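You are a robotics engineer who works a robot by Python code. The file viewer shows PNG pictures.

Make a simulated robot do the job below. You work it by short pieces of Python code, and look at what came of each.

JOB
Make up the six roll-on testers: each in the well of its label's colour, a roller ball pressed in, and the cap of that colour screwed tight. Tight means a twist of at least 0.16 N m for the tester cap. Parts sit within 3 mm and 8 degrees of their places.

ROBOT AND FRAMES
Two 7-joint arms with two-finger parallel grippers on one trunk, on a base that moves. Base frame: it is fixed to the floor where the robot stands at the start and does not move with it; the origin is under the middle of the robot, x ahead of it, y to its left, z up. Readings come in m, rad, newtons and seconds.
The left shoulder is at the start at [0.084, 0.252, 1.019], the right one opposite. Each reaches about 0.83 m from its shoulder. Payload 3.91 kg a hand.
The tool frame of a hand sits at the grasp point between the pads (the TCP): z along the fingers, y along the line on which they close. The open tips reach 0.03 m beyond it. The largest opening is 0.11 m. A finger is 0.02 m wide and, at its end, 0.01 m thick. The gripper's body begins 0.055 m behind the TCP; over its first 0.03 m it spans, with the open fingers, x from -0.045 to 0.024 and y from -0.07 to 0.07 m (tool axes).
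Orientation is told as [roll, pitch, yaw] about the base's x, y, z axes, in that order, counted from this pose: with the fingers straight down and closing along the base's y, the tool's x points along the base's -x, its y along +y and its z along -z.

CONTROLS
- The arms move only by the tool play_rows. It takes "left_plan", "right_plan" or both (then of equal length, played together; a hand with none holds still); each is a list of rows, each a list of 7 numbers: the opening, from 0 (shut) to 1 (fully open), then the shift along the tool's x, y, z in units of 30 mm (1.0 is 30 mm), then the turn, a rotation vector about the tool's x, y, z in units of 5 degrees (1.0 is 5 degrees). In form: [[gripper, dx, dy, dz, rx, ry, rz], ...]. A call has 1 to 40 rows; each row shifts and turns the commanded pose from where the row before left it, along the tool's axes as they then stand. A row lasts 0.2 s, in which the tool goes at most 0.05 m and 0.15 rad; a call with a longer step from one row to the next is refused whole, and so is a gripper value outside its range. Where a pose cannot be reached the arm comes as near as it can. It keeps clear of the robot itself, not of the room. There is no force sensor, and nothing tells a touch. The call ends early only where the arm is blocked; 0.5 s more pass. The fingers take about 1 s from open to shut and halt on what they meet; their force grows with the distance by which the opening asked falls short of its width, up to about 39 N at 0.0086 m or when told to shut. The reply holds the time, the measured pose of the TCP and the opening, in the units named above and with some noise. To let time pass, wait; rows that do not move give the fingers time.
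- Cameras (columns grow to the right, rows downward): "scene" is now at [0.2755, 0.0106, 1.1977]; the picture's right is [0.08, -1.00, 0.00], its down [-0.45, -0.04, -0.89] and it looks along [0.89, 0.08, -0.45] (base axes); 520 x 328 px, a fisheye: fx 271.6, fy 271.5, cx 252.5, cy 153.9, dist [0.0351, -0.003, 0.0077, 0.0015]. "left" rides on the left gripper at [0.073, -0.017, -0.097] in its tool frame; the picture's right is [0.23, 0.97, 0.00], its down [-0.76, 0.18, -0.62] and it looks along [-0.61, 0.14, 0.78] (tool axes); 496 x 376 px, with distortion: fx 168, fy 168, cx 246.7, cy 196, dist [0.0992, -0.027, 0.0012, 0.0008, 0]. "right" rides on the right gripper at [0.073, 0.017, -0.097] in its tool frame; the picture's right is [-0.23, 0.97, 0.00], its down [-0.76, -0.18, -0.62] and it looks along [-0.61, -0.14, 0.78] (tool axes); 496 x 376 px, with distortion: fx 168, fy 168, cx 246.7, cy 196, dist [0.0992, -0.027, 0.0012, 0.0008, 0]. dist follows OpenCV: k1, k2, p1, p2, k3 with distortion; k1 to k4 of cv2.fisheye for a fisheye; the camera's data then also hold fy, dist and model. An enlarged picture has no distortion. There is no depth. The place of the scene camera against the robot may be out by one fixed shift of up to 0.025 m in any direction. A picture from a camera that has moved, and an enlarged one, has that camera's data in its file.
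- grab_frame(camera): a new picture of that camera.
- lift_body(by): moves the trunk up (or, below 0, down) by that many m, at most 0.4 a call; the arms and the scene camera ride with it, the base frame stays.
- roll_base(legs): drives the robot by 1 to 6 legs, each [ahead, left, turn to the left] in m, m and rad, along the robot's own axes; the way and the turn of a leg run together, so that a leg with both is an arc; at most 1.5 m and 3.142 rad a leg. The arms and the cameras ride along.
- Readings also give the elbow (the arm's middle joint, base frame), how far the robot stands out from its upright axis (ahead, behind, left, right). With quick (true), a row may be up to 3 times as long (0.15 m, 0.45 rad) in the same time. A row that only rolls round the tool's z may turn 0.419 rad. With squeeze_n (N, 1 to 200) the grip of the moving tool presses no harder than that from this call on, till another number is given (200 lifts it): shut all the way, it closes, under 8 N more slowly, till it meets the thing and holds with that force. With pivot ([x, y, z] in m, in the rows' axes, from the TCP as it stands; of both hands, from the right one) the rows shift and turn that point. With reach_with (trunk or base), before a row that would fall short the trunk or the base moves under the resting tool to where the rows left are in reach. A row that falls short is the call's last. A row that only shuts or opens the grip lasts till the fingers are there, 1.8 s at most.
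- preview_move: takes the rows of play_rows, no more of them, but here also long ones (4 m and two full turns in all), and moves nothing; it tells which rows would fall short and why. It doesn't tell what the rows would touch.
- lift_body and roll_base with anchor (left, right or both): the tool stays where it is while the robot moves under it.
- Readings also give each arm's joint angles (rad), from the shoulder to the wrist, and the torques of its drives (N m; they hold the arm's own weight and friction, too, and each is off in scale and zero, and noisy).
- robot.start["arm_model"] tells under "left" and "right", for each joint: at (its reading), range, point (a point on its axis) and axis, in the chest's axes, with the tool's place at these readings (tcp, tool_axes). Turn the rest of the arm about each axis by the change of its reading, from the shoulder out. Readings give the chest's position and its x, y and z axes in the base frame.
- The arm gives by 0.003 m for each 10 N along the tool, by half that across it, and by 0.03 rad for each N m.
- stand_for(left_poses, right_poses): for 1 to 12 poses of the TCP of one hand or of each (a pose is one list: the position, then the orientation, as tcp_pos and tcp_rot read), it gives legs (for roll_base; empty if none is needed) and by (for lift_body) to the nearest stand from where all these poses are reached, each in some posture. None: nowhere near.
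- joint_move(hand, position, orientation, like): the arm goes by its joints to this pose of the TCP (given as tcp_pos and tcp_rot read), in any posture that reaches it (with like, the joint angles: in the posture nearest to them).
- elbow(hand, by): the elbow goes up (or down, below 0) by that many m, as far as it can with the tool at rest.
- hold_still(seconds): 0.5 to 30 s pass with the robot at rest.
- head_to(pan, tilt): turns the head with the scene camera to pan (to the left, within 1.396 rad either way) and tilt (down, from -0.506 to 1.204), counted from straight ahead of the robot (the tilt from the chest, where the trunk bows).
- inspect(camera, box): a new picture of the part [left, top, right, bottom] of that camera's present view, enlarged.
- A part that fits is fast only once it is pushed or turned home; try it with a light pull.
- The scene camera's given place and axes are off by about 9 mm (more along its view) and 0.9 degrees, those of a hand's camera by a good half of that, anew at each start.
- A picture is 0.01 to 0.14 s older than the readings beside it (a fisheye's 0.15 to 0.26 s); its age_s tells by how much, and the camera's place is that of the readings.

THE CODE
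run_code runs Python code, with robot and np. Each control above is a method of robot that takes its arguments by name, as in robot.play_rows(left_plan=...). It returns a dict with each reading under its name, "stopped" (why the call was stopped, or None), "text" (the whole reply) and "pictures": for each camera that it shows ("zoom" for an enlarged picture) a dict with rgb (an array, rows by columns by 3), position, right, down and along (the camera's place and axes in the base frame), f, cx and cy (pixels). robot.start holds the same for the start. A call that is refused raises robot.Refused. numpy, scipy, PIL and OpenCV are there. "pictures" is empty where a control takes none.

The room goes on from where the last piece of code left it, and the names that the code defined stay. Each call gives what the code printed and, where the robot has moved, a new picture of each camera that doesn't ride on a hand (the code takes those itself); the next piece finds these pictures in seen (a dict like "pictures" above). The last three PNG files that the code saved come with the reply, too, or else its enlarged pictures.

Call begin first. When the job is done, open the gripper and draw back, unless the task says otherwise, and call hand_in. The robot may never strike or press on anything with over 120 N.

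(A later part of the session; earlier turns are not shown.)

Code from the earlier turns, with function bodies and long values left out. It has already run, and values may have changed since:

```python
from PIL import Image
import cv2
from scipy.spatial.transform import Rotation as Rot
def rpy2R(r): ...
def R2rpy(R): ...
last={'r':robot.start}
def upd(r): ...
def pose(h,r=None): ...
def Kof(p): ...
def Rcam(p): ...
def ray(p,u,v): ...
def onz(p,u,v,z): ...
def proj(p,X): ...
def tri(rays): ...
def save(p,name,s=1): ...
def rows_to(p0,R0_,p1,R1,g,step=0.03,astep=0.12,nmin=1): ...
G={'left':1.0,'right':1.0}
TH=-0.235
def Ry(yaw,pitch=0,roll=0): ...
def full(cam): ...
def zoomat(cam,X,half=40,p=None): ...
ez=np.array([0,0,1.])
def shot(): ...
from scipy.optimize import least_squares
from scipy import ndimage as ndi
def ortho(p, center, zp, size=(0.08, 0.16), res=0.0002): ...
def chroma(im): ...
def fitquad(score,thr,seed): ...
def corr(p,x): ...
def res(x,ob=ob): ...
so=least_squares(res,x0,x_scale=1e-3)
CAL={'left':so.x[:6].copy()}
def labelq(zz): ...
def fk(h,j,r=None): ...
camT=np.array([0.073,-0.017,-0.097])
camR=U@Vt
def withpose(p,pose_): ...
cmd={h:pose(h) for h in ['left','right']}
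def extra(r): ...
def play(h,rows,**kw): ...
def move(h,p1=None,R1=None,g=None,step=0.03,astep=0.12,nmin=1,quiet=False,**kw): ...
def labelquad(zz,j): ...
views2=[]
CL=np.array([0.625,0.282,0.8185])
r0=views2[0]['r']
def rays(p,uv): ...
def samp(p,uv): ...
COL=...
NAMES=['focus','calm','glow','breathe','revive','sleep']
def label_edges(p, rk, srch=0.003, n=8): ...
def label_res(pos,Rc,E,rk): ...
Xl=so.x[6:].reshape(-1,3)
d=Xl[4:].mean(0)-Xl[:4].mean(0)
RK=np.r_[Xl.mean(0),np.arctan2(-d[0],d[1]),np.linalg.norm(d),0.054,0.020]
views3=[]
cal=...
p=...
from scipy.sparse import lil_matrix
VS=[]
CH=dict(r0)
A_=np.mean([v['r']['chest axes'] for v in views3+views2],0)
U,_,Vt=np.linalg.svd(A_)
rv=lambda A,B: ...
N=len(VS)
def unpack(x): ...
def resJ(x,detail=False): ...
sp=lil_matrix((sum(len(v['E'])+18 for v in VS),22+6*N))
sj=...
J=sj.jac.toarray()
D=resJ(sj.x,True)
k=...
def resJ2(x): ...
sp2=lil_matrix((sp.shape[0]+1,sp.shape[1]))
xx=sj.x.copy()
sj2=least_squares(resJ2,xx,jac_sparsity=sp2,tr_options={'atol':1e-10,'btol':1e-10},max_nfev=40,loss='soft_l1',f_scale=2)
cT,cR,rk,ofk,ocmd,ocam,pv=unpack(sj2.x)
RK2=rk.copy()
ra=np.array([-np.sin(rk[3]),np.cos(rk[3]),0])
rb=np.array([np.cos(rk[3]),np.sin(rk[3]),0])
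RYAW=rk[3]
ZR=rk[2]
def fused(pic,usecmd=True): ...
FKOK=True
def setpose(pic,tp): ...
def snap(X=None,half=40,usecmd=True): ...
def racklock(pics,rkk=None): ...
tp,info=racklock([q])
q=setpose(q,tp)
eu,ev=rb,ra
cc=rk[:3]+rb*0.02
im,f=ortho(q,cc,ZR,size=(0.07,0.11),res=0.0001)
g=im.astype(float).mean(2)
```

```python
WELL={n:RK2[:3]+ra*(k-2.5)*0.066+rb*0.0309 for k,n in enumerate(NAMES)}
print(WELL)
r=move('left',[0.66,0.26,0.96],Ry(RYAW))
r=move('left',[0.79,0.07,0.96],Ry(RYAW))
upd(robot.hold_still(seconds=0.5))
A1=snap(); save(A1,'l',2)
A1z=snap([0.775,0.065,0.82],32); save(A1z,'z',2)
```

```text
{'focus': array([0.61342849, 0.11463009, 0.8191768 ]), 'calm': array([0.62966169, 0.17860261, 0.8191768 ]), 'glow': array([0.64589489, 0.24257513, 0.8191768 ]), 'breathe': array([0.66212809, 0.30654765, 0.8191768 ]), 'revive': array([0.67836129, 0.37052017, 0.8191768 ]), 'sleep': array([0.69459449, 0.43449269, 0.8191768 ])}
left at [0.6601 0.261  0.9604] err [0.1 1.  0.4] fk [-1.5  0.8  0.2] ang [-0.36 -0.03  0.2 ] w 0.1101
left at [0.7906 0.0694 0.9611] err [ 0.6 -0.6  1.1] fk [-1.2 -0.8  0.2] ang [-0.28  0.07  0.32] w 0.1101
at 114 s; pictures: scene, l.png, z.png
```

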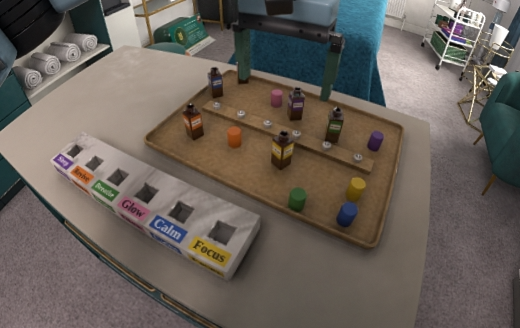

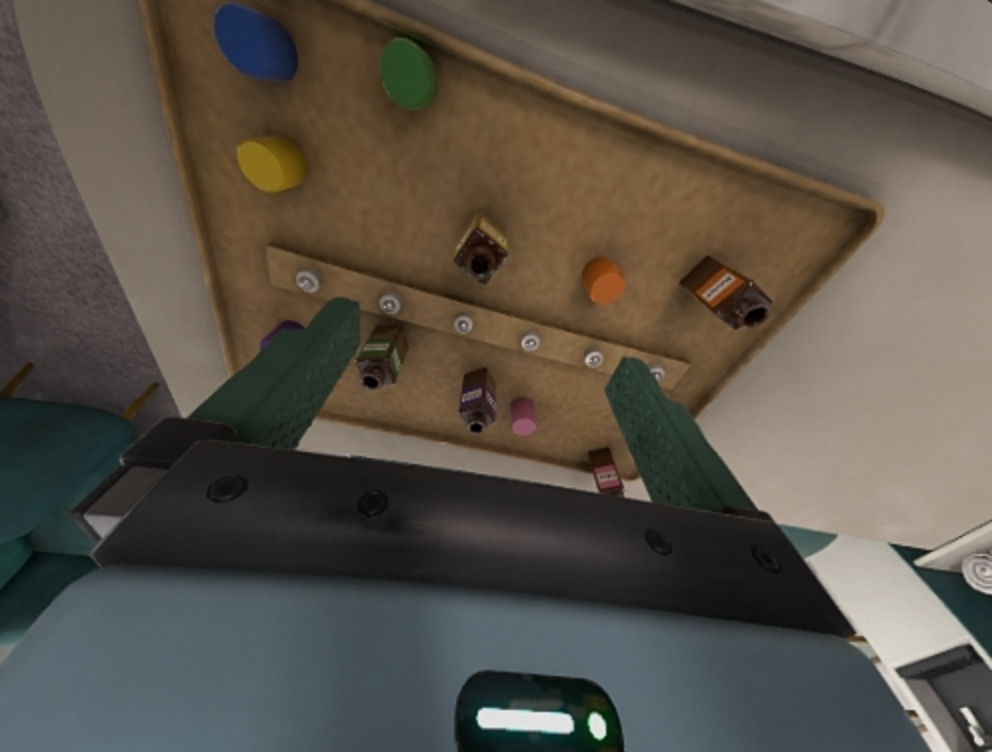

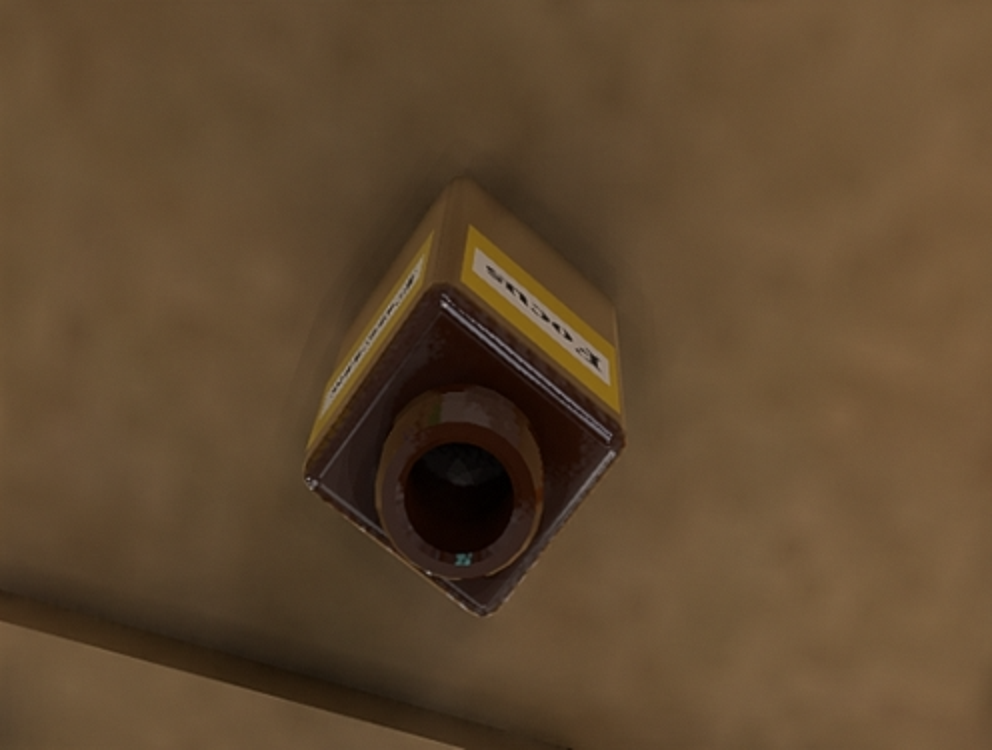

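```python
OBJ={'focus':[0.77,0.065,0.83],'revive':[0.81,0.24,0.83],'breathe':[0.855,-0.025,0.83],'sleep':[0.91,0.055,0.83],'calm':[0.96,0.245,0.83],'glow':[1.03,0.2,0.83]}
Z1={k:snap(X,32) for k,X in OBJ.items()}
Z1['roll']=snap([0.84,0.05,0.80],32); Z1['orange']=snap([0.80,0.16,0.80],32)
r=move('left',[0.70,0.09,0.93],Ry(RYAW)); upd(robot.hold_still(seconds=0.5))
Z2={k:snap(X,32) for k,X in OBJ.items()}
Z2['roll']=snap([0.84,0.05,0.80],32); Z2['green']=snap([0.689,0.029,0.80],32)
save(Z2['focus'],'z',2); A2=snap(); save(A2,'l',2)
```

```text
left at [0.6996 0.0925 0.9337] err [-0.4  2.5  3.7] fk [-0.3  2.5  2.9] ang [-0.36 -0.03  0.43] w 0.1101
at 116 s; pictures: scene, z.png, l.png
```

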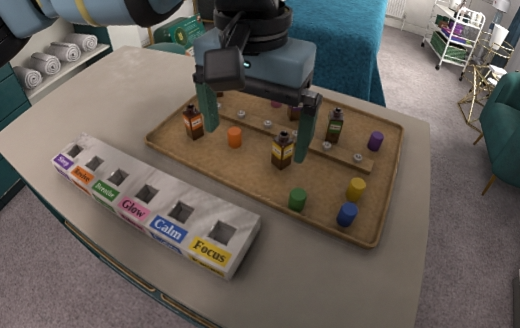

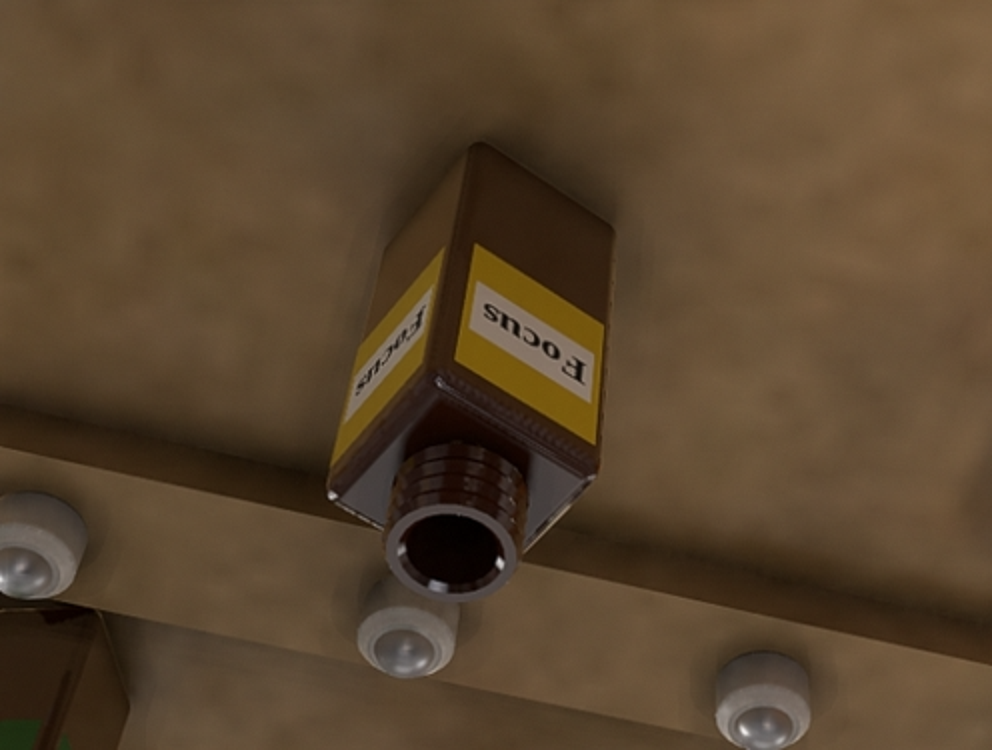

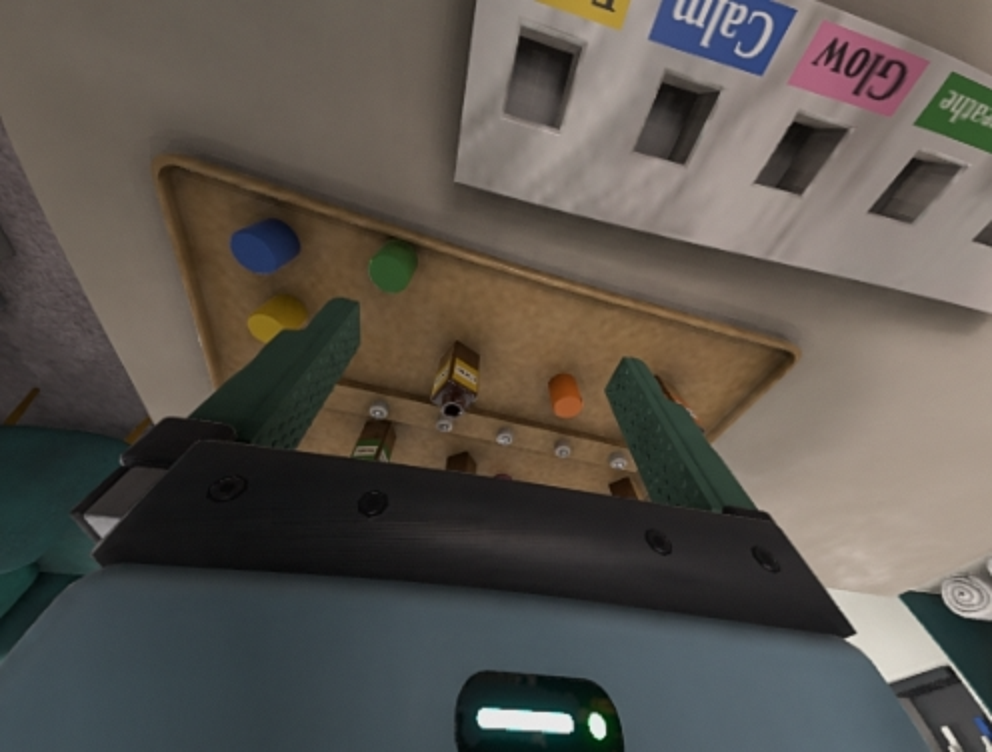

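```python
print(last['r']['text'])
def r2(p,u,v,s=2): return ray(p,(u+0.5)/s-0.5,(v+0.5)/s-0.5)
B=Z2['focus']; T={}
for n,a,b in [('mouth',(458,498),(451,552)),('lbn',(470,226),(477,243)),('ltn',(461,279),(455,359)),('ltf',(620,416),(596,445)),('lbf',(614,343),(604,324)),('bot',(463,178),(479,143)),('sh',(445,302),(439,381)),('sh2',(311,484),(332,498)),('sh3',(612,447),(588,478))]:
    X,e=tri([r2(A1z,*a),r2(B,*b)]); T[n]=X; print(n,(X*1000).round(1),np.round(np.array(e)*1000,2))
print(np.linalg.norm(T['ltn']-T['ltf']))
zm=T['mouth'][2]
f=lambda u,v:onz(B,u/2,v/2,zm)
print('mouth outer',np.linalg.norm(f(386,552)-f(517,552)),'inner',np.linalg.norm(f(399,552)-f(503,552)))
```

```text
clock: 115.9
left_tcp_pos: [0.6999, 0.0924, 0.9336]
left_tcp_rot: [-0.006, 0.0, -0.243]
left_grip_width: 0.1101
left_joint angles: [2.44, 0.66, -1.604, 1.873, 1.812, -1.627, 1.21]
left_joint torques: [17.85, -2.0, 6.73, -1.88, -0.07, -0.07, -0.22]
left_elbow: [0.6346, 0.3951, 1.0969]
right_tcp_pos: [0.4739, -0.3011, 1.1003]
right_tcp_rot: [0.0, -0.001, -0.235]
right_grip_width: 0.11
right_joint angles: [2.843, 1.038, -1.454, 2.044, -0.902, 1.995, -1.967]
right_joint torques: [9.95, -4.76, 5.03, -2.64, 0.02, 0.01, -0.02]
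right_elbow: [0.2958, -0.5082, 1.145]
trunk travel left (down, up): [-0.284, 0.231]
robot x, y, heading: [0.1884, 0.0569, -0.236]
stands out: [0.536, 0.318, 0.495, 0.593]
chest position: [0.2541, 0.0415, 1.0348]
chest axes: [[0.8016, -0.1927, -0.5659], [0.2337, 0.9723, 0.0], [0.5502, -0.1323, 0.8245]]
head pan, tilt: [0.452, 0.799]
mouth [778.7  61.3 854.1] [0.24 0.24]
lbn [762.5  61.8 811.9] [0.18 0.18]
ltn [762.1  61.8 838.2] [0.24 0.24]
ltf [775.8  77.9 837.7] [0.23 0.23]
lbf [774.7  77.9 813. ] [0.2 0.2]
bot [762.2  59.9 786.4] [0.37 0.37]
sh [763.6  60.1 840.5] [0.36 0.36]
sh2 [781.1  45.  841. ] [0.36 0.36]
sh3 [777.7  77.  841.8] [0.22 0.22]
0.021190176396783438
mouth outer 0.015544095072373058 inner 0.012340413811003552
at 116 s; pictures: none, as the robot has not moved
```

```python
def find_edges(p,X,Xt,Xn,pol,srch,minstep=12):
    # X points, Xt tangent dirs, Xn outward dirs (3D), pol (n,3) colour direction going outward; returns idx, image points, normals
    uv=proj(p,X); t=proj(p,X+Xt*2e-4)-uv; t/=np.linalg.norm(t,axis=1)[:,None]+1e-12
    n=np.c_[t[:,1],-t[:,0]]; sg=np.sign(np.sum(n*(proj(p,X+Xn*2e-4)-uv),1)); n*=sg[:,None]
    ss=np.arange(-srch-3,srch+3.01,0.5); S=uv[:,None]+ss[None,:,None]*n[:,None]
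    s=(samp(p,S)+samp(p,S+t[:,None])+samp(p,S-t[:,None]))/3
    pol=pol/np.linalg.norm(pol,axis=1)[:,None]; f=np.einsum('ijk,ik->ij',s,pol)
    ok=~np.isnan(f).any(1); f=np.nan_to_num(f)
    g=ndi.gaussian_filter1d(f,1.8,axis=1,order=1,mode='nearest')
    j=np.argmax(g[:,6:-6]*np.exp(-0.5*(ss[6:-6]/(1.3*srch))**2),1)+6; ii=np.arange(len(X))
    W=np.stack([np.clip(g[ii,j+d],0,None)**2 for d in range(-4,5)],1); off=(W@np.arange(-4,5))/(W.sum(1)+1e-9)
    st=f[ii,j+5]-f[ii,j-5]; ok&=st>minstep
    return ok,uv+n*(ss[j]+off*0.5)[:,None],n
def fit_model(pics,model,x0,sig,srchs=(14,8,4,3),minstep=12):
    x0=np.array(x0,float); sig=np.array(sig,float); x=x0.copy()
    for sr in srchs:
        dat=[]
        for p in pics:
            X,Xt,Xn,pol,vis=model(x,p); idx=np.nonzero(vis)[0]
            if len(idx)==0: continue
            ok,uv,n=find_edges(p,X[idx],Xt[idx],Xn[idx],pol[idx],sr,minstep)
            if ok.any(): dat.append((p,idx[ok],uv[ok],n[ok],len(idx)))
        def f(y):
            return np.r_[np.concatenate([np.sum((proj(p,model(x0+y*sig,p)[0][i])-uv)*n,1) for p,i,uv,n,_ in dat])/0.5,y]
        s=least_squares(f,(x-x0)/sig,loss='cauchy',f_scale=max(1.5,sr/2),diff_step=None,x_scale='jac'); x=x0+s.x*sig
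    e=np.abs(s.fun[:-len(x)])*0.5
    return x,dict(n=len(e),of=sum(d[4] for d in dat),inl=int((e<0.8).sum()),med=round(float(np.median(e)),2))
BD=np.array([0.0130,0.0106,0.026,0.052,0.0092,0.034,0.044]) # half side, label half width, z0, z1, white half width, z0, z1
BCOL={'focus':(150,115,15),'calm':(25,50,110),'glow':(150,70,100),'breathe':(40,85,35),'revive':(150,65,15),'sleep':(65,30,90)}
def bottle_pts(o,R,p,name,bd,faces=(0,1,2,3)):
    X=[];Xt=[];Xn=[];pol=[];vis=[]; col=np.array(BCOL[name],float); z=R[:,2]
    cn=col/np.linalg.norm(col); brown=np.array([55,32,20.]); white=np.array([150,130,110.])
    for k in range(4):
        n=R@np.array([np.cos(k*np.pi/2),np.sin(k*np.pi/2),0]); t=np.cross(z,n); c=o+n*bd[0]
        d=p['position']-(c+z*0.04); v=(d@n)/np.linalg.norm(d)>0.2 and k in faces
        for (hw,z0,z1,pl) in [(bd[1],bd[2],bd[3],brown-col),(bd[4],bd[5],bd[6],col-white)]:
            m=8; s=np.linspace(-0.8,0.8,m)[:,None]
            for cc,tt,nn in [(c+z*z0+t*s*hw,t,-z),(c+z*z1+t*s*hw,t,z),(c+t*hw+z*((z0+z1)/2+s*(z1-z0)/2),z,t),(c-t*hw+z*((z0+z1)/2+s*(z1-z0)/2),z,-t)]:
                X.append(cc); Xt+=[tt]*m; Xn+=[nn]*m; pol+=[pl]*m; vis+=[v]*m
    return np.vstack(X),np.array(Xt),np.array(Xn),np.array(pol),np.array(vis)
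Rz=lambda a:Rot.from_euler('z',a).as_matrix()
def draw(p,X,col=(0,255,0),im=None,s=2,rad=1):
    if im is None: im=cv2.resize(p['rgb'],None,fx=s,fy=s,interpolation=cv2.INTER_CUBIC)
    for u,v in proj(p,X):
        if abs(u)<5000 and abs(v)<5000: cv2.circle(im,(int(round((u+.5)*s-.5)),int(round((v+.5)*s-.5))),rad,col,-1)
    return im
t=T['ltf']-T['ltn']; yaw0=np.arctan2(t[1],t[0]); print(np.degrees(yaw0))
ZT=0.786
m=lambda x,p: bottle_pts(np.r_[x[:2],ZT],Rz(x[2]),p,'focus',x[3:])
x,info=fit_model([A1z,B],m,np.r_[T['mouth'][:2],yaw0,BD],[.003,.003,.1]+[.001]*7,srchs=(8,5,3,3)); print(x*1000,np.degrees(x[2]),info)
X=m(x,B); save(draw(B,X[0][X[4]]),'z')
```

```text
49.65932598526669
[779.00653688  61.01217748 878.21575024  13.20650464  10.47649549
  25.99664961  52.04829699   9.35073565  33.6534222   44.37147778] 50.31805599038195 {'n': 128, 'of': 128, 'inl': 126, 'med': 0.09}
at 116 s; pictures: z.png
```

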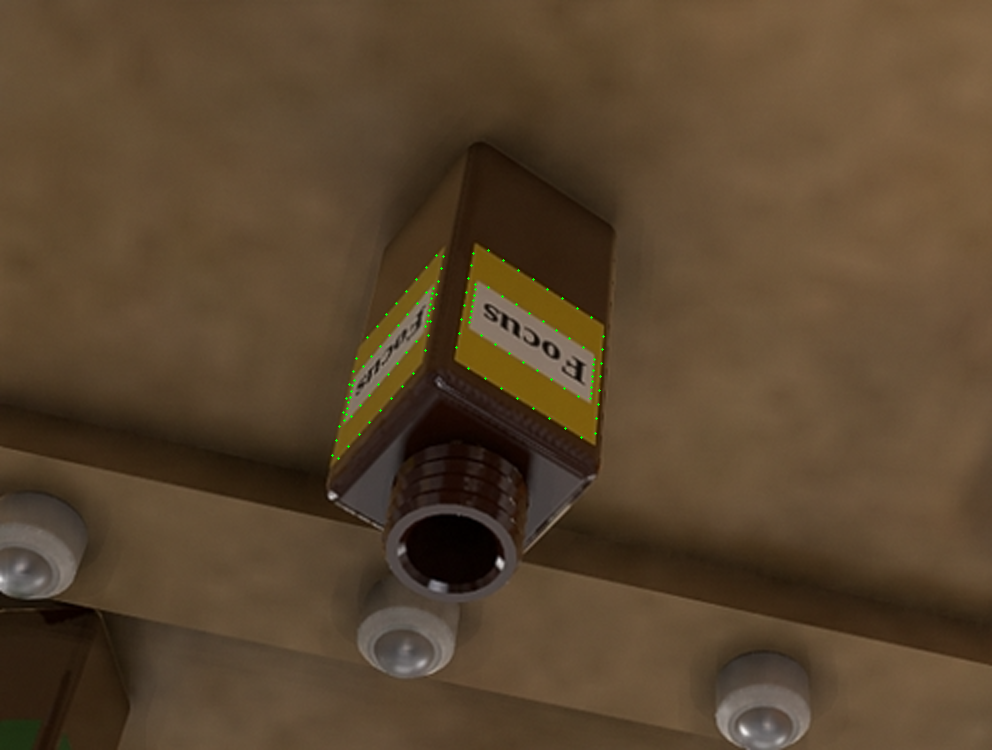

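```python
BD=x[3:].copy(); BOT={'focus':x[:3].copy()}
def mosaic(ims,cols=2,name='m',s=1):
    ims=[Image.fromarray(i['rgb'] if isinstance(i,dict) else i) for i in ims]
    if s!=1: ims=[i.resize((int(i.width*s),int(i.height*s)),Image.BICUBIC) for i in ims]
    w=max(i.width for i in ims); h=max(i.height for i in ims); M=Image.new('RGB',(w*cols,h*((len(ims)+cols-1)//cols)))
    for k,i in enumerate(ims): M.paste(i,((k%cols)*w,(k//cols)*h))
    M.save(name+'.png')
mosaic([Z1[k] for k in ['revive','breathe','sleep','glow','roll','orange']],2)
```

```text
at 116 s; pictures: m.png
```

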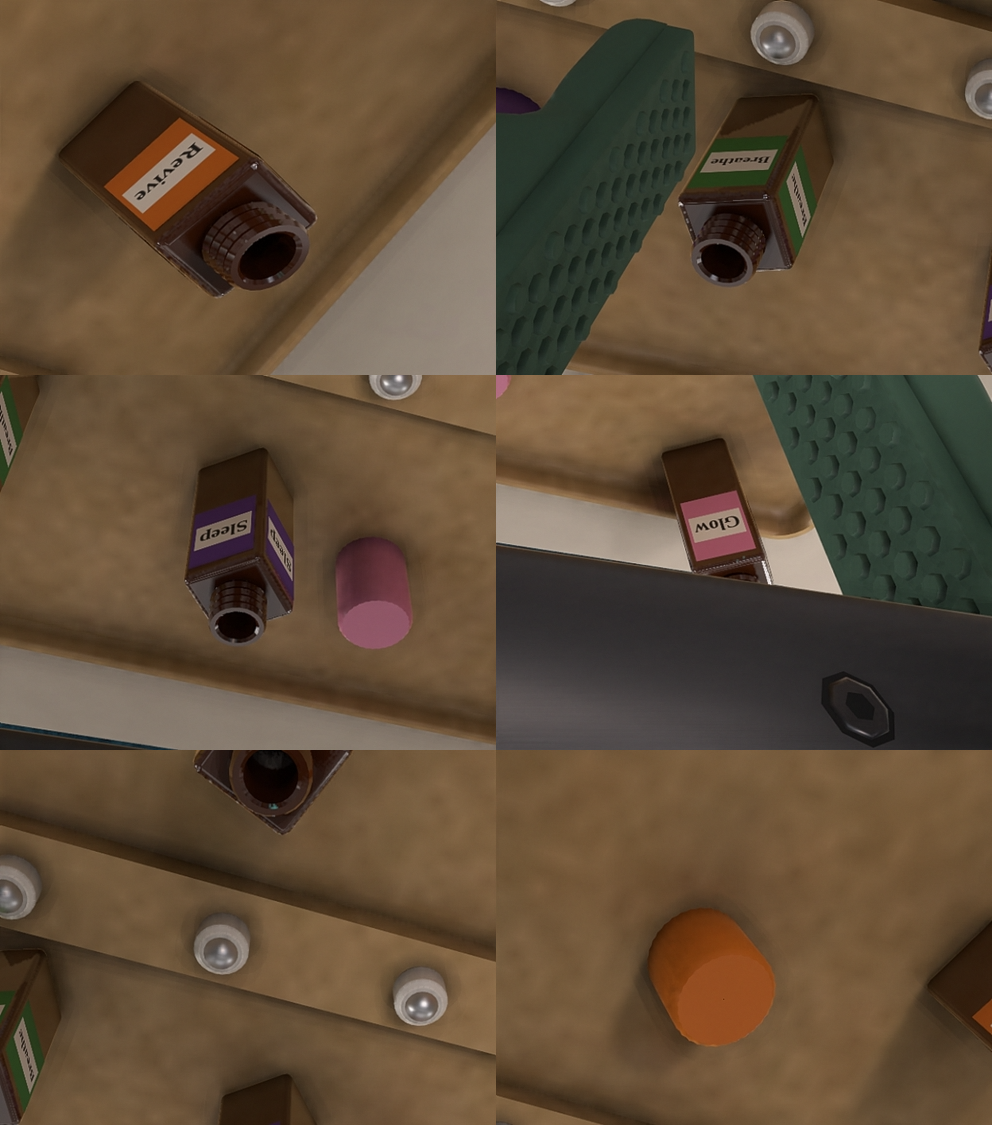

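```python
def from_label(p,a,b,zl):
    A=onz(p,*a,zl);B_=onz(p,*b,zl); t=(B_-A)/np.linalg.norm(B_-A); n=np.cross(t,ez)
    if n@(p['position']-A)<0: n=-n
    c=(A+B_)/2-n*BD[0]; return np.r_[c[:2],np.arctan2(-n[1],-n[0])]
def fit_bottle(name,pics,x0,srchs=(10,6,3,3)):
    m=lambda x,p: bottle_pts(np.r_[x[:2],ZT],Rz(x[2]),p,name,BD)
    x,info=fit_model(pics,m,x0,[.003,.003,.1],srchs=srchs); X=m(x,pics[0])
    return x,info,draw(pics[0],X[0][X[4]],s=1,rad=0)
ims=[]
for k,a,b in [('revive',(105,186),(181,118)),('breathe',(215,137),(289,136)),('sleep',(196,133),(256,120)),('glow',(182,124),(241,115))]:
    x0_=from_label(Z1[k],a,b,ZT+BD[2]); x,info,im=fit_bottle(k,[Z1[k]],x0_); BOT[k]=x; print(k,x0_.round(4),x.round(4),np.degrees(x[2]).round(1),info); ims.append(im)
def pv(h,p1,R1):
    p0,R0_=cmd[h]; return robot.preview_move(**{h+'_plan':rows_to(p0,R0_,np.array(p1,float),R1,G[h],0.05,0.15)})['text']
for k,b in BOT.items():
    y=(b[2]-TH+np.pi/4)%(np.pi/2)-np.pi/4+TH
    print(k,np.degrees(y).round(),pv('left',[b[0],b[1],0.90],Ry(y)))
```

```text
revive [0.8163 0.2332 0.9321] [0.8161 0.2328 0.9429] 54.0 {'n': 64, 'of': 64, 'inl': 64, 'med': 0.09}
breathe [ 8.635e-01 -2.600e-02 -7.000e-04] [ 0.8636 -0.0244  0.0382] 2.2 {'n': 110, 'of': 128, 'inl': 97, 'med': 0.1}
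sleep [0.9123 0.0513 0.2476] [0.9128 0.0527 0.3827] 21.9 {'n': 118, 'of': 128, 'inl': 95, 'med': 0.13}
glow [1.0264 0.1895 0.2302] [1.0271 0.1914 0.3605] 20.7 {'n': 64, 'of': 64, 'inl': 64, 'med': 0.06}
focus -40.0 every row is in reach
revive -36.0 every row is in reach
breathe 2.0 every row is in reach
sleep 22.0 every row is in reach
glow 21.0 left hand would fall short: row 6, 7 (row 6: the arm is stretched; short by 0.022 m and 0.035 rad; no clear posture reaches the last pose from here; it does with the base 0.2 m ahead and 0.0 to the left; with reach_with the robot looks for a place from which the rows are in reach)
at 116 s; pictures: scene
```

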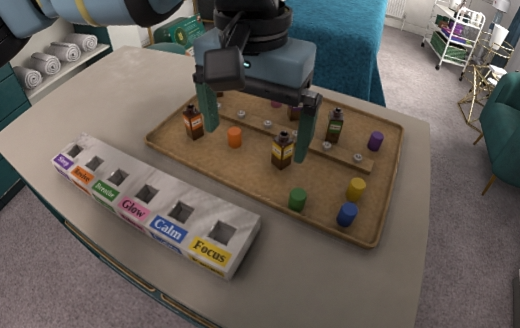

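```python
def still(t=0.5): return upd(robot.hold_still(seconds=t))
def grip(h,g,**kw):
    G[h]=g; r=play(h,[[g,0,0,0,0,0,0]],**kw); return r[h+'_grip_width']
def nudge(tp,pt,Rt=None,h='left',quiet=True,**kw):
    # move so that the measured pose tp goes to (pt,Rt)
    p0,R0_=cmd[h]; R1=R0_ if Rt is None else Rt@tp[1].T@R0_
    return move(h,p0+(np.array(pt)-tp[0]),R1,quiet=quiet,**kw)
def angerr(R,Rt): return np.degrees(rv(R,Rt)).round(2)
def hyaw(b,pref=TH): return (b-pref+np.pi/4)%(np.pi/2)-np.pi/4+pref
ZG=ZT+0.062
def approach_bottle(name,yaw=None,pitch=0):
    b=BOT[name]; yaw=hyaw(b[2]) if yaw is None else yaw
    for zz,half in [(ZG+0.05,36),(ZG,48),(ZG,48)]:
        Rt=Ry(yaw,pitch); pt=np.r_[b[:2],zz-0.03]-Rt[:,2]*0.03
        if zz>ZG: r=move('left',pt+[0,0,0.03],Rt,g=0.05/0.11,quiet=True); r=move('left',pt,Rt,quiet=True)
        else: r=nudge(q['tp'],pt,Rt,step=0.015)
        if r['bad']: return None
        q=snap(np.r_[b[:2],ZT+0.036],half,usecmd=False); b,info,im=fit_bottle(name,[q],b); yaw=hyaw(b[2],yaw)
        tp=q['tp']; print(name,b.round(4),info,'in tool',(tp[1].T@(np.r_[b[:2],ZT+0.032]-tp[0])*1000).round(1),angerr(tp[1],Ry(yaw,pitch)))
    BOT[name]=b; return im
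im=approach_bottle('focus')
sz=zoomat('scene',np.r_[BOT['focus'][:2],0.835],30)
mosaic([im,sz],2)
```

```text
focus [0.7795 0.0614 0.8838] {'n': 64, 'of': 64, 'inl': 64, 'med': 0.07} in tool [-1.3 -1.3 80.5] [-0.    0.35 -0.11]
focus [0.779  0.0614 0.888 ] {'n': 64, 'of': 64, 'inl': 64, 'med': 0.16} in tool [ 0.4  0.  31.4] [-0.06 -0.22 -0.31]
focus [0.7791 0.0618 0.888 ] {'n': 64, 'of': 64, 'inl': 64, 'med': 0.06} in tool [ 0.5 -0.5 29.9] [ 0.01 -0.24  0.1 ]
at 119 s; pictures: scene, m.png
```

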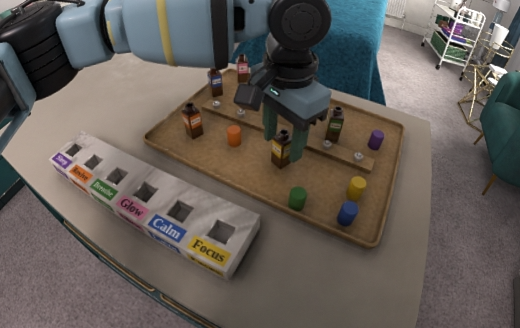

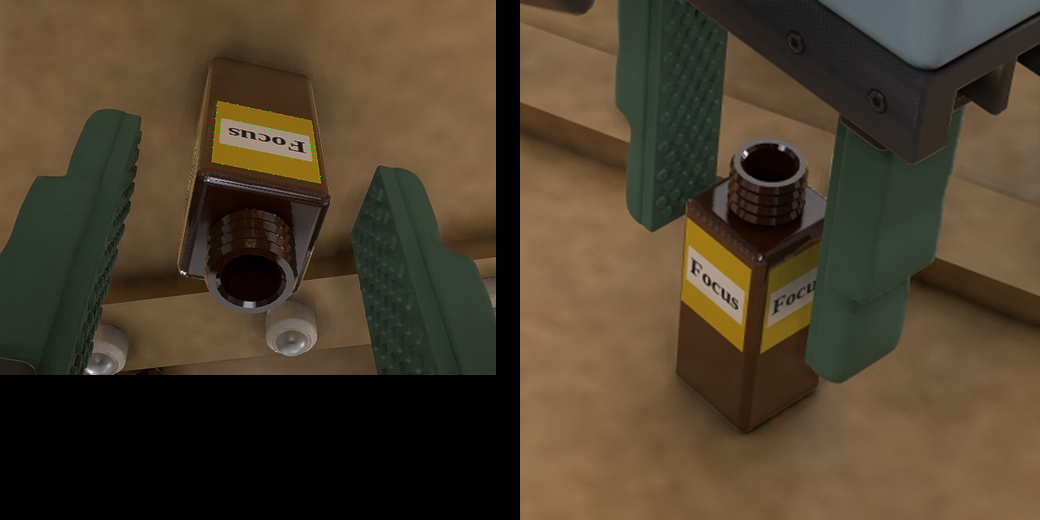

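```python
def toolpic(q):  # the picture with its pose in the tool frame
    return setpose(q,(np.zeros(3),np.eye(3)))
RB0=np.diag([-1.,1,-1])
def inhand(name,x0,q=None,pitch=0):
    tp=pose('left'); q=q or snap(tp[0]+tp[1]@[0.005,0,0.03],48,usecmd=False); t=toolpic(q)
    Rb=Ry(0,pitch).T
    m=lambda x,p: bottle_pts(x[:3],Rot.from_rotvec(x[3:]).as_matrix()@Rb,p,name,BD,faces=(2,))
    x,info=fit_model([t],m,x0,[.002,.001,.002,.01,.03,.01],srchs=(10,5,3)); X=m(x,t)
    return x,Rot.from_rotvec(x[3:]).as_matrix()@Rb,info,draw(t,X[0][X[4]],s=1,rad=0)
print(grip('left',0,squeeze_n=20)); still()
xh,Rh,info,im=inhand('focus',[0,0,0.062,0,0,0]); print((xh[:3]*1000).round(2),np.degrees(xh[3:]).round(2),info)
r=move('left',cmd['left'][0]+[0,0,0.02],step=0.01); r=move('left',cmd['left'][0]+[0,0,0.07])
xh,Rh,info,im2=inhand('focus',xh); print((xh[:3]*1000).round(2),np.degrees(xh[3:]).round(2),info)
mosaic([im,im2],2)
```

```text
0.0255
[ 8.000e-02 -1.000e-02  6.176e+01] [-0.1  -0.22  0.17] {'n': 64, 'of': 64, 'inl': 64, 'med': 0.03}
left at [0.7777 0.0599 0.8687] err [-0.8  0.5  2.5] fk [1.  2.7 3.9] ang [-0.28  0.31  0.29] w 0.0254
left at [0.7775 0.061  0.9356] err [-1.   1.6 -0.6] fk [-2.   3.  -0.6] ang [-0.28  0.31  0.29] w 0.0254
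[ 1.000e-01 -3.000e-02  6.179e+01] [-0.08 -0.21  0.2 ] {'n': 64, 'of': 64, 'inl': 64, 'med': 0.03}
at 124 s; pictures: scene, m.png
```

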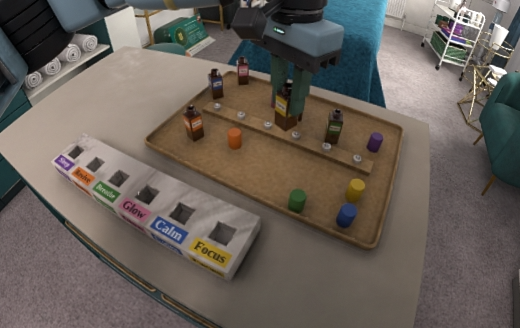

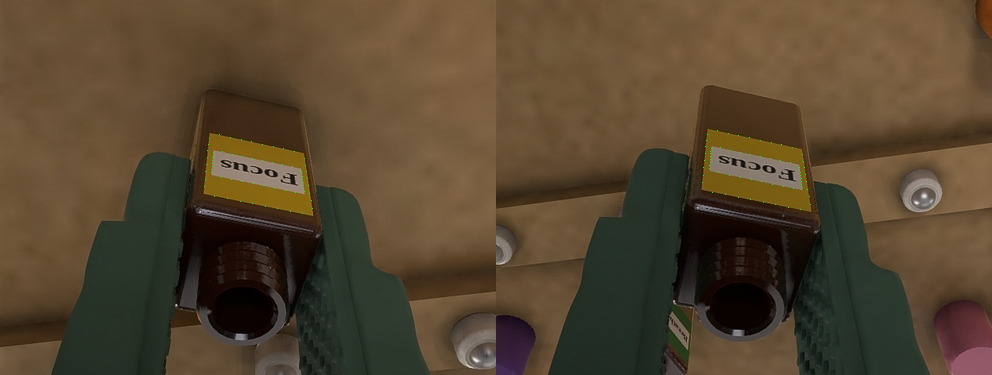

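```python
def fused(pic,usecmd=False):
    r=last['r']; p1,R1=pose('left'); R2=Rcam(pic).T@camR; U,_,Vt=np.linalg.svd(R1+R2); R=U@Vt
    p2=np.array(pic['position'])-R@(camT+ocam*1e-3); p3=fk('left',r['left_joint angles'])[0]-ofk*1e-3
    w3=np.array([0.6,0.6,0.3])
    return (p1+p2+w3*p3)/(2+w3),R
def lock(name,half=70):
    k=NAMES.index(name); X=WELL[name]-rb*0.026+ra*(0.02 if k==0 else -0.02 if k==5 else 0)
    q=snap(X,half); tp,info=racklock([q]); 
    if info['n']<25 or info['rms']>0.08: print('WEAK LOCK',info)
    return tp,info,setpose(q,tp)
def rk3(d): return (np.array([d@rb,d@ra,d[2]])*1000).round(2)
def align(name,oh,Rh,ztarget,tol=0.25,maxit=5,Rw=None,verbose=True,atol=0.35):
    # oh,Rh: held thing's reference point and axes in the tool; put it over the well at height ztarget
    Rw=Rz(RYAW) if Rw is None else Rw; Rt=Rw@Rh.T; tgt=np.r_[WELL[name][:2],ztarget]; pt=tgt-Rt@oh
    for it in range(maxit+1):
        tp,info,q=lock(name); e=rk3(tp[0]+tp[1]@oh-tgt); a=angerr(tp[1],Rt)
        if verbose: print('  err',e,a,info)
        if (np.abs(e[:2]).max()<tol and abs(e[2])<1 and np.abs(a).max()<atol) or it==maxit: break
        if np.abs(a).max()<atol*0.7: nudge(tp,tgt-tp[1]@oh)
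        else: nudge(tp,pt,Rt)
    return tp,e,q
def over_well(name,xh,Rh):
    Rt=Rz(RYAW)@Rh.T
    r=move('left',np.r_[WELL[name][:2],0.875]-Rt@xh[:3],Rt,quiet=True); assert not r['bad']
    r=move('left',np.r_[WELL[name][:2],ZR+0.006]-Rt@xh[:3],Rt,step=0.015,quiet=True); assert not r['bad']
    return align(name,xh[:3],Rh,ZR+0.003)
tp,e,q=over_well('focus',xh,Rh)
sz=zoomat('scene',WELL['focus']+[0,0,0.01],28)
mosaic([q,sz],2)
```

```text
err [-1.15  1.48  5.1 ] [-0.32  0.1  -0.02] {'d': array([0.01, 0.6 , 0.26]), 'n': 55, 'rms': 0.016}
  err [-0.29 -0.25  0.21] [-0.27  0.23 -0.05] {'d': array([0.16, 0.74, 0.46]), 'n': 55, 'rms': 0.008}
  err [-0.13 -0.4  -0.85] [ 0.29 -0.23 -0.04] {'d': array([0.38, 0.45, 0.19]), 'n': 55, 'rms': 0.019}
  err [ 0.74 -0.14  0.09] [ 0.31 -0.22 -0.06] {'d': array([-0.92,  0.41, -0.71]), 'n': 56, 'rms': 0.013}
  err [0.18 0.39 0.44] [-0.24  0.16  0.44] {'d': array([-0.19, -0.86, -0.25]), 'n': 58, 'rms': 0.015}
  err [-0.15  0.36  0.17] [-0.21  0.23  0.43] {'d': array([-0.48, -0.41, -0.19]), 'n': 57, 'rms': 0.016}
at 129 s; pictures: scene, m.png
```

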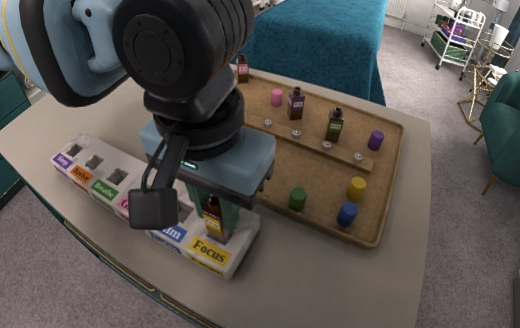

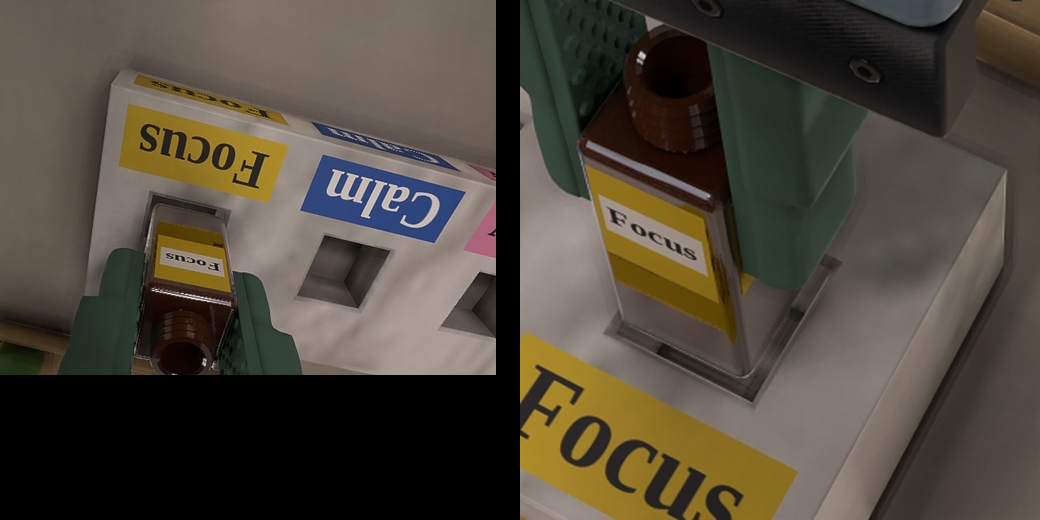

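```python
def insert_bottle(name,xh,Rh,steps,pitch=0):
    z0=xh[2]
    for dz in steps:
        tp,info,q=lock(name); e=tp[0]+tp[1]@xh[:3]-WELL[name]
        d=np.r_[-0.5*e[:2],-dz]
        r=move('left',cmd['left'][0]+d,step=0.003,quiet=True)
        tp2,info,q=lock(name); x2,R2,inf2,im=inhand(name,xh,pitch=pitch)
        e2=tp2[0]+tp2[1]@x2[:3]-WELL[name]
        print(' step',dz*1000,'moved',round((tp[0][2]-tp2[0][2])*1000,2),'bottom',rk3(e2),'slip',((x2[:3]-xh[:3])*1000).round(2),angerr(tp2[1]@R2,Rz(RYAW)),inf2['inl'],last['r']['left_joint torques'][:4])
        if np.linalg.norm(x2[:3]-xh[:3])>0.0008 or r['bad'] or (tp[0][2]-tp2[0][2])<dz-0.002: print(' contact'); break
    return e2,q
e,q=insert_bottle('focus',xh,Rh,[0.004,0.004,0.006,0.006,0.004,0.002,0.002])
sz=zoomat('scene',WELL['focus']+[0,0,0.01],28)
mosaic([q,sz],2)
```

```text
step 4.0 moved 3.92 bottom [-0.69  0.35 -0.79] slip [-0.12  0.    0.03] [-0.29  0.1  -0.04] 64 [15.41, -1.32, 6.46, -1.4]
 step 4.0 moved 3.66 bottom [ 0.14 -0.13 -4.48] slip [-0.12  0.02  0.06] [-0.29  0.14  0.01] 64 [15.2, -1.89, 6.43, -1.55]
 step 6.0 moved 6.2 bottom [  0.24  -0.41 -10.66] slip [-0.1   0.02  0.05] [-0.26  0.15  0.04] 64 [15.56, -2.09, 6.34, -1.1]
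 step 6.0 moved 5.82 bottom [  0.04   0.37 -16.52] slip [-0.09  0.02  0.08] [-0.24  0.13 -0.  ] 64 [15.25, -1.11, 6.21, -0.8]
 step 4.0 moved 3.71 bottom [  0.45  -0.45 -20.27] slip [-0.05  0.01  0.12] [-0.25  0.38 -0.  ] 64 [15.01, -1.21, 6.27, -0.77]
 step 2.0 moved 1.11 bottom [  0.18  -0.15 -21.32] slip [-0.05 -0.02  0.06] [-0.32  0.22 -0.03] 64 [13.82, -2.03, 5.18, -0.87]
 step 2.0 moved 0.75 bottom [  0.14  -0.1  -22.09] slip [-0.05 -0.02  0.08] [-0.26  0.08  0.01] 64 [12.37, -2.09, 4.16, -0.83]
at 134 s; pictures: scene, m.png
```

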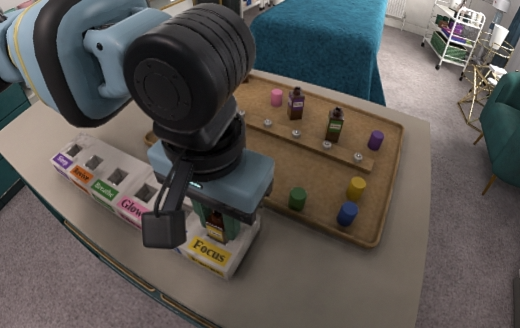

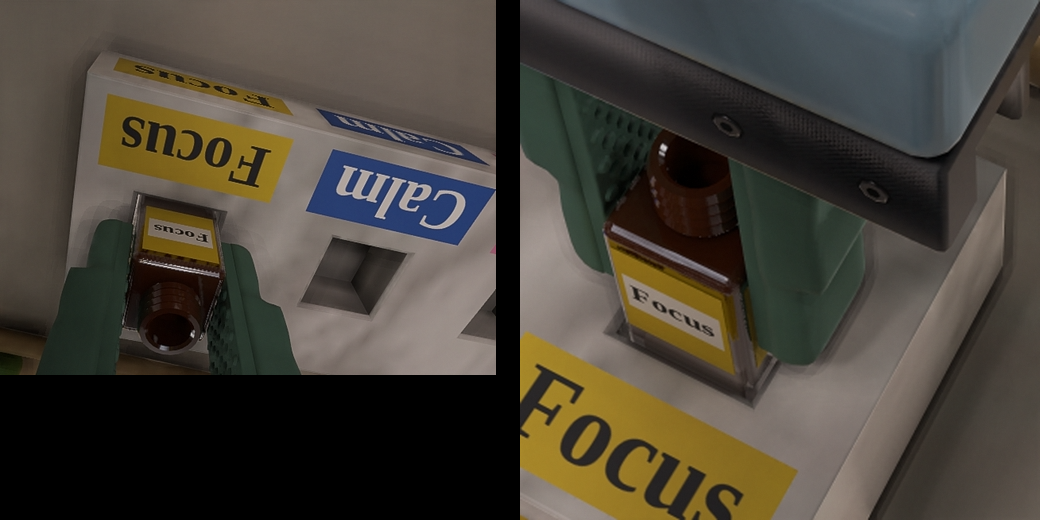

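```python
def in_well(name,z0=-0.022):
    tp,info,q=lock(name); q2=setpose(snap(WELL[name]+[0,0,0.018],42),tp)
    m=lambda x,p: bottle_pts(WELL[name]+x[0]*rb+x[1]*ra+x[2]*ez,Rz(RYAW)@Rot.from_rotvec(x[3:]).as_matrix(),p,name,BD,faces=(2,))
    x,info=fit_model([q2],m,[0,0,z0,0,0,0],[.0007,.0007,.003,.02,.02,.03],srchs=(10,5,3)); X=m(x,q2)
    print(name,'in well',(x[:3]*1000).round(2),np.degrees(x[3:]).round(2),info)
    return x,draw(q2,X[0][X[4]],s=1,rad=0)
r=move('left',cmd['left'][0]+[0,0,0.0015],quiet=True); print(r['left_joint torques'])
x,im=in_well('focus')
print(grip('left',0.04/0.11)); r=still(); print(r['left_joint torques'])
x,im=in_well('focus')
r=move('left',cmd['left'][0]+[0,0,0.05],step=0.015,quiet=True)
x,im2=in_well('focus')
sz=zoomat('scene',WELL['focus']+[0,0,0.01],28)
mosaic([im2,sz],2)
```

```text
[14.69, -1.18, 5.97, -0.33, 0.09, 0.02, -0.19]
focus in well [  0.17  -0.06 -22.08] [-0.22  0.07  0.04] {'n': 64, 'of': 64, 'inl': 64, 'med': 0.05}
0.0403
[15.72, -1.25, 6.49, -0.95, 0.0, 0.01, -0.18]
focus in well [  0.17  -0.06 -22.13] [-0.04 -0.04  0.04] {'n': 64, 'of': 64, 'inl': 64, 'med': 0.06}
focus in well [  0.25  -0.13 -22.22] [-0.13 -0.08 -0.02] {'n': 64, 'of': 64, 'inl': 63, 'med': 0.09}
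at 137 s; pictures: scene, m.png
```

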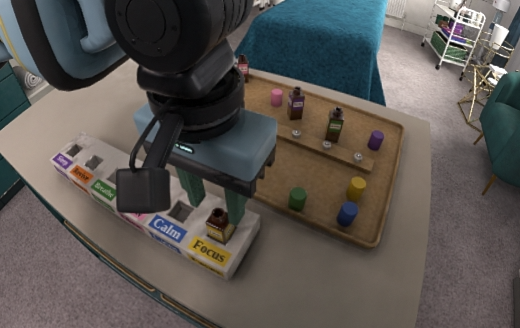

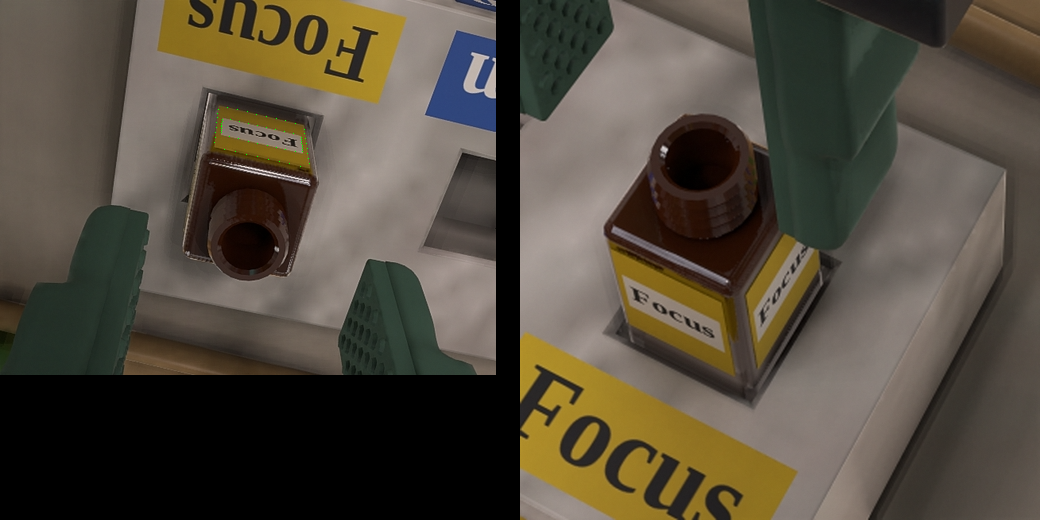

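```python
def up(z,h='left'):
    p=cmd[h][0].copy(); p[2]=z; return move(h,p,quiet=True)
def align(name,oh,Rh,ztarget,tol=0.35,maxit=5,Rw=None,verbose=True,atol=0.5,gain=0.7):
    Rw=Rz(RYAW) if Rw is None else Rw; Rt=Rw@Rh.T; tgt=np.r_[WELL[name][:2],ztarget]; pt=tgt-Rt@oh
    for it in range(maxit+1):
        tp,info,q=lock(name); d=tp[0]+tp[1]@oh-tgt; e=rk3(d); a=angerr(tp[1],Rt)
        if verbose: print('  err',e,a,info['n'],info['rms'])
        if (np.abs(e[:2]).max()<tol and abs(e[2])<1 and np.abs(a).max()<atol) or it==maxit: break
        if np.abs(a).max()<atol: move('left',cmd['left'][0]-d*(gain if np.linalg.norm(d)<0.0015 else 0.95),quiet=True)
        else: nudge(tp,pt,Rt)
    return tp,e,q
def over_well(name,xh,Rh):
    Rt=Rz(RYAW)@Rh.T
    r=move('left',np.r_[WELL[name][:2],0.885]-Rt@xh[:3],Rt,quiet=True); assert not r['bad']
    tp,info,q=lock(name); print('lock',info)
    r=nudge(tp,np.r_[WELL[name][:2],ZR+0.008]-Rt@xh[:3],step=0.015); assert not r['bad']
    return align(name,xh[:3],Rh,ZR+0.0045)
def pick_bottle(name,pitch=0,yaw=None):
    up(0.93); im=approach_bottle(name,yaw,pitch); assert im is not None
    w=grip('left',0,squeeze_n=20); still(); print('w',w); assert 0.024<w<0.0275
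    Rb=Ry(0,pitch).T; x0_=np.r_[np.array([0,0,0.03])+Rb@[0,0,-0.032],0,0,0]
    xh,Rh,info,im1=inhand(name,x0_,pitch=pitch); print((xh[:3]*1000).round(2),np.degrees(xh[3:]).round(2),info)
    move('left',cmd['left'][0]+[0,0,0.02],step=0.01,quiet=True); move('left',cmd['left'][0]+[0,0,0.08],quiet=True)
    xh,Rh,info,im2=inhand(name,xh,pitch=pitch); print((xh[:3]*1000).round(2),np.degrees(xh[3:]).round(2),info)
    assert info['inl']>45
    return xh,Rh,im2
xh,Rh,im=pick_bottle('revive')
tp,e,q=over_well('revive',xh,Rh)
mosaic([im,q],2)
```

```text
revive [0.8153 0.2332 0.9423] {'n': 64, 'of': 64, 'inl': 64, 'med': 0.08} in tool [-1.2 -1.  81.6] [-0.32  0.2   0.27]
revive [0.8157 0.233  0.9426] {'n': 64, 'of': 64, 'inl': 64, 'med': 0.08} in tool [ 0.2  0.  29.2] [ 0.18  0.06 -0.18]
revive [0.8155 0.2335 0.9437] {'n': 64, 'of': 64, 'inl': 64, 'med': 0.06} in tool [-0.1  0.3 30.2] [ 0.13  0.03 -0.31]
w 0.0255
[ 6.000e-02 -8.000e-02  6.259e+01] [-0.02 -0.19 -0.15] {'n': 64, 'of': 64, 'inl': 64, 'med': 0.04}
[ 4.000e-02 -0.000e+00  6.268e+01] [-0.1  -0.15 -0.2 ] {'n': 64, 'of': 64, 'inl': 64, 'med': 0.04}
lock {'d': array([-0.22, -0.34, -0.12]), 'n': 81, 'rms': 0.017}
  err [ 1.95 -1.36  2.97] [ 0.05  0.02 -0.14] 66 0.008
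  err [-0.22 -0.64  0.03] [ 0.02 -0.   -0.14] 66 0.01
  err [-0.08 -0.22 -0.03] [ 0.03  0.04 -0.12] 66 0.011
at 150 s; pictures: scene, m.png
```

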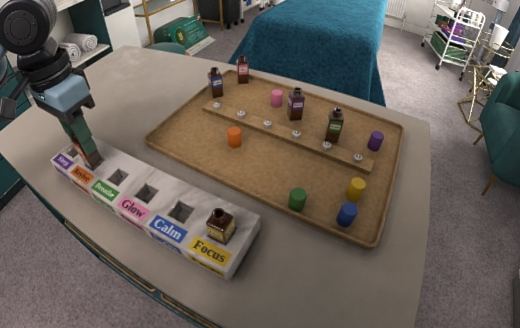

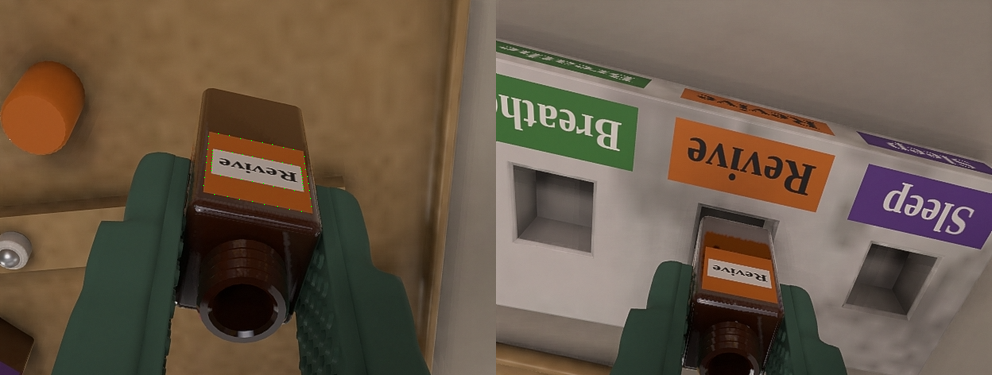

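```python
INW={}
def finish_bottle(name,xh,Rh,pitch=0):
    e,q=insert_bottle(name,xh,Rh,[0.004,0.004,0.005,0.006,0.005],pitch)
    rem=e[2]+0.0222
    assert rem<0.005, 'not deep enough'
    if rem>-0.0002: e,q=insert_bottle(name,xh,Rh,[rem+0.0005],pitch)
    grip('left',0.04/0.11); still()
    move('left',cmd['left'][0]+[0,0,0.05],step=0.015,quiet=True)
    x,im=in_well(name); INW[name]=x; assert abs(x[2]+0.0222)<0.0008
    return im
im0=finish_bottle('revive',xh,Rh)
xh,Rh,im=pick_bottle('breathe')
tp,e,q=over_well('breathe',xh,Rh)
mosaic([im0,q],2)
```

```text
step 4.0 moved 3.06 bottom [ 0.25 -0.2   1.39] slip [-0.1  -0.06  0.03] [-0.01 -0.01 -0.15] 64 [9.62, -1.78, 6.46, -0.43]
 step 4.0 moved 3.68 bottom [ 0.75  0.18 -2.31] slip [-0.11 -0.07  0.05] [-0.1  -0.05 -0.2 ] 64 [9.74, -1.85, 6.93, -1.05]
 step 5.0 moved 4.33 bottom [ 0.75  0.19 -6.64] slip [-0.13 -0.07  0.06] [-0.08 -0.08 -0.21] 64 [9.71, -1.69, 6.67, -0.6]
 step 6.0 moved 6.29 bottom [  0.68   0.41 -12.94] slip [-0.05 -0.11  0.07] [-0.08  0.03 -0.22] 64 [9.63, -1.29, 6.69, -0.25]
 step 5.0 moved 5.05 bottom [  0.48  -0.46 -18.01] slip [-0.13 -0.1   0.08] [-0.16 -0.1  -0.22] 64 [9.94, -1.07, 6.47, -0.48]
 step 4.691377539622291 moved 3.42 bottom [ 2.000e-02 -5.600e-01 -2.147e+01] slip [-0.01 -0.09  0.13] [-0.06  0.11 -0.22] 64 [9.4, -0.85, 6.58, -0.3]
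revive in well [  0.07  -0.47 -22.62] [ 0.06  0.1  -0.15] {'n': 63, 'of': 64, 'inl': 60, 'med': 0.09}
breathe [ 0.8628 -0.025   0.0375] {'n': 50, 'of': 64, 'inl': 45, 'med': 0.09} in tool [ 1.1 -2.5 83.5] [-0.03 -0.01  0.21]
breathe [ 0.864  -0.0239  0.0397] {'n': 55, 'of': 64, 'inl': 53, 'med': 0.13} in tool [-1.6  0.1 27.7] [0.04 0.02 0.08]
breathe [ 0.8632 -0.0252  0.0204] {'n': 53, 'of': 64, 'inl': 50, 'med': 0.2} in tool [ 1.3 -0.4 29.9] [0.1  0.   0.71]
w 0.0255
[ 0.98 -0.22 61.47] [ 0.13 -0.11  0.05] {'n': 56, 'of': 64, 'inl': 50, 'med': 0.09}
[ 0.92 -0.13 61.6 ] [ 0.07 -0.1  -0.09] {'n': 64, 'of': 64, 'inl': 64, 'med': 0.05}
lock {'d': array([-0.28, -0.68, -0.24]), 'n': 89, 'rms': 0.016}
  err [ 1.45 -0.06  5.99] [-0.1   0.19  0.14] 66 0.014
  err [ 0.3   0.46 -0.28] [-0.12  0.16  0.14] 65 0.012
  err [ 0.22  0.71 -0.22] [-0.12  0.18  0.15] 65 0.011
  err [ 0.23  0.82 -0.16] [-0.09  0.23  0.18] 65 0.014
  err [-0.26 -0.61  0.64] [-0.06  0.14  0.15] 65 0.009
  err [ 0.01 -0.05 -0.04] [-0.07  0.14  0.15] 66 0.014
at 174 s; pictures: scene, m.png
```

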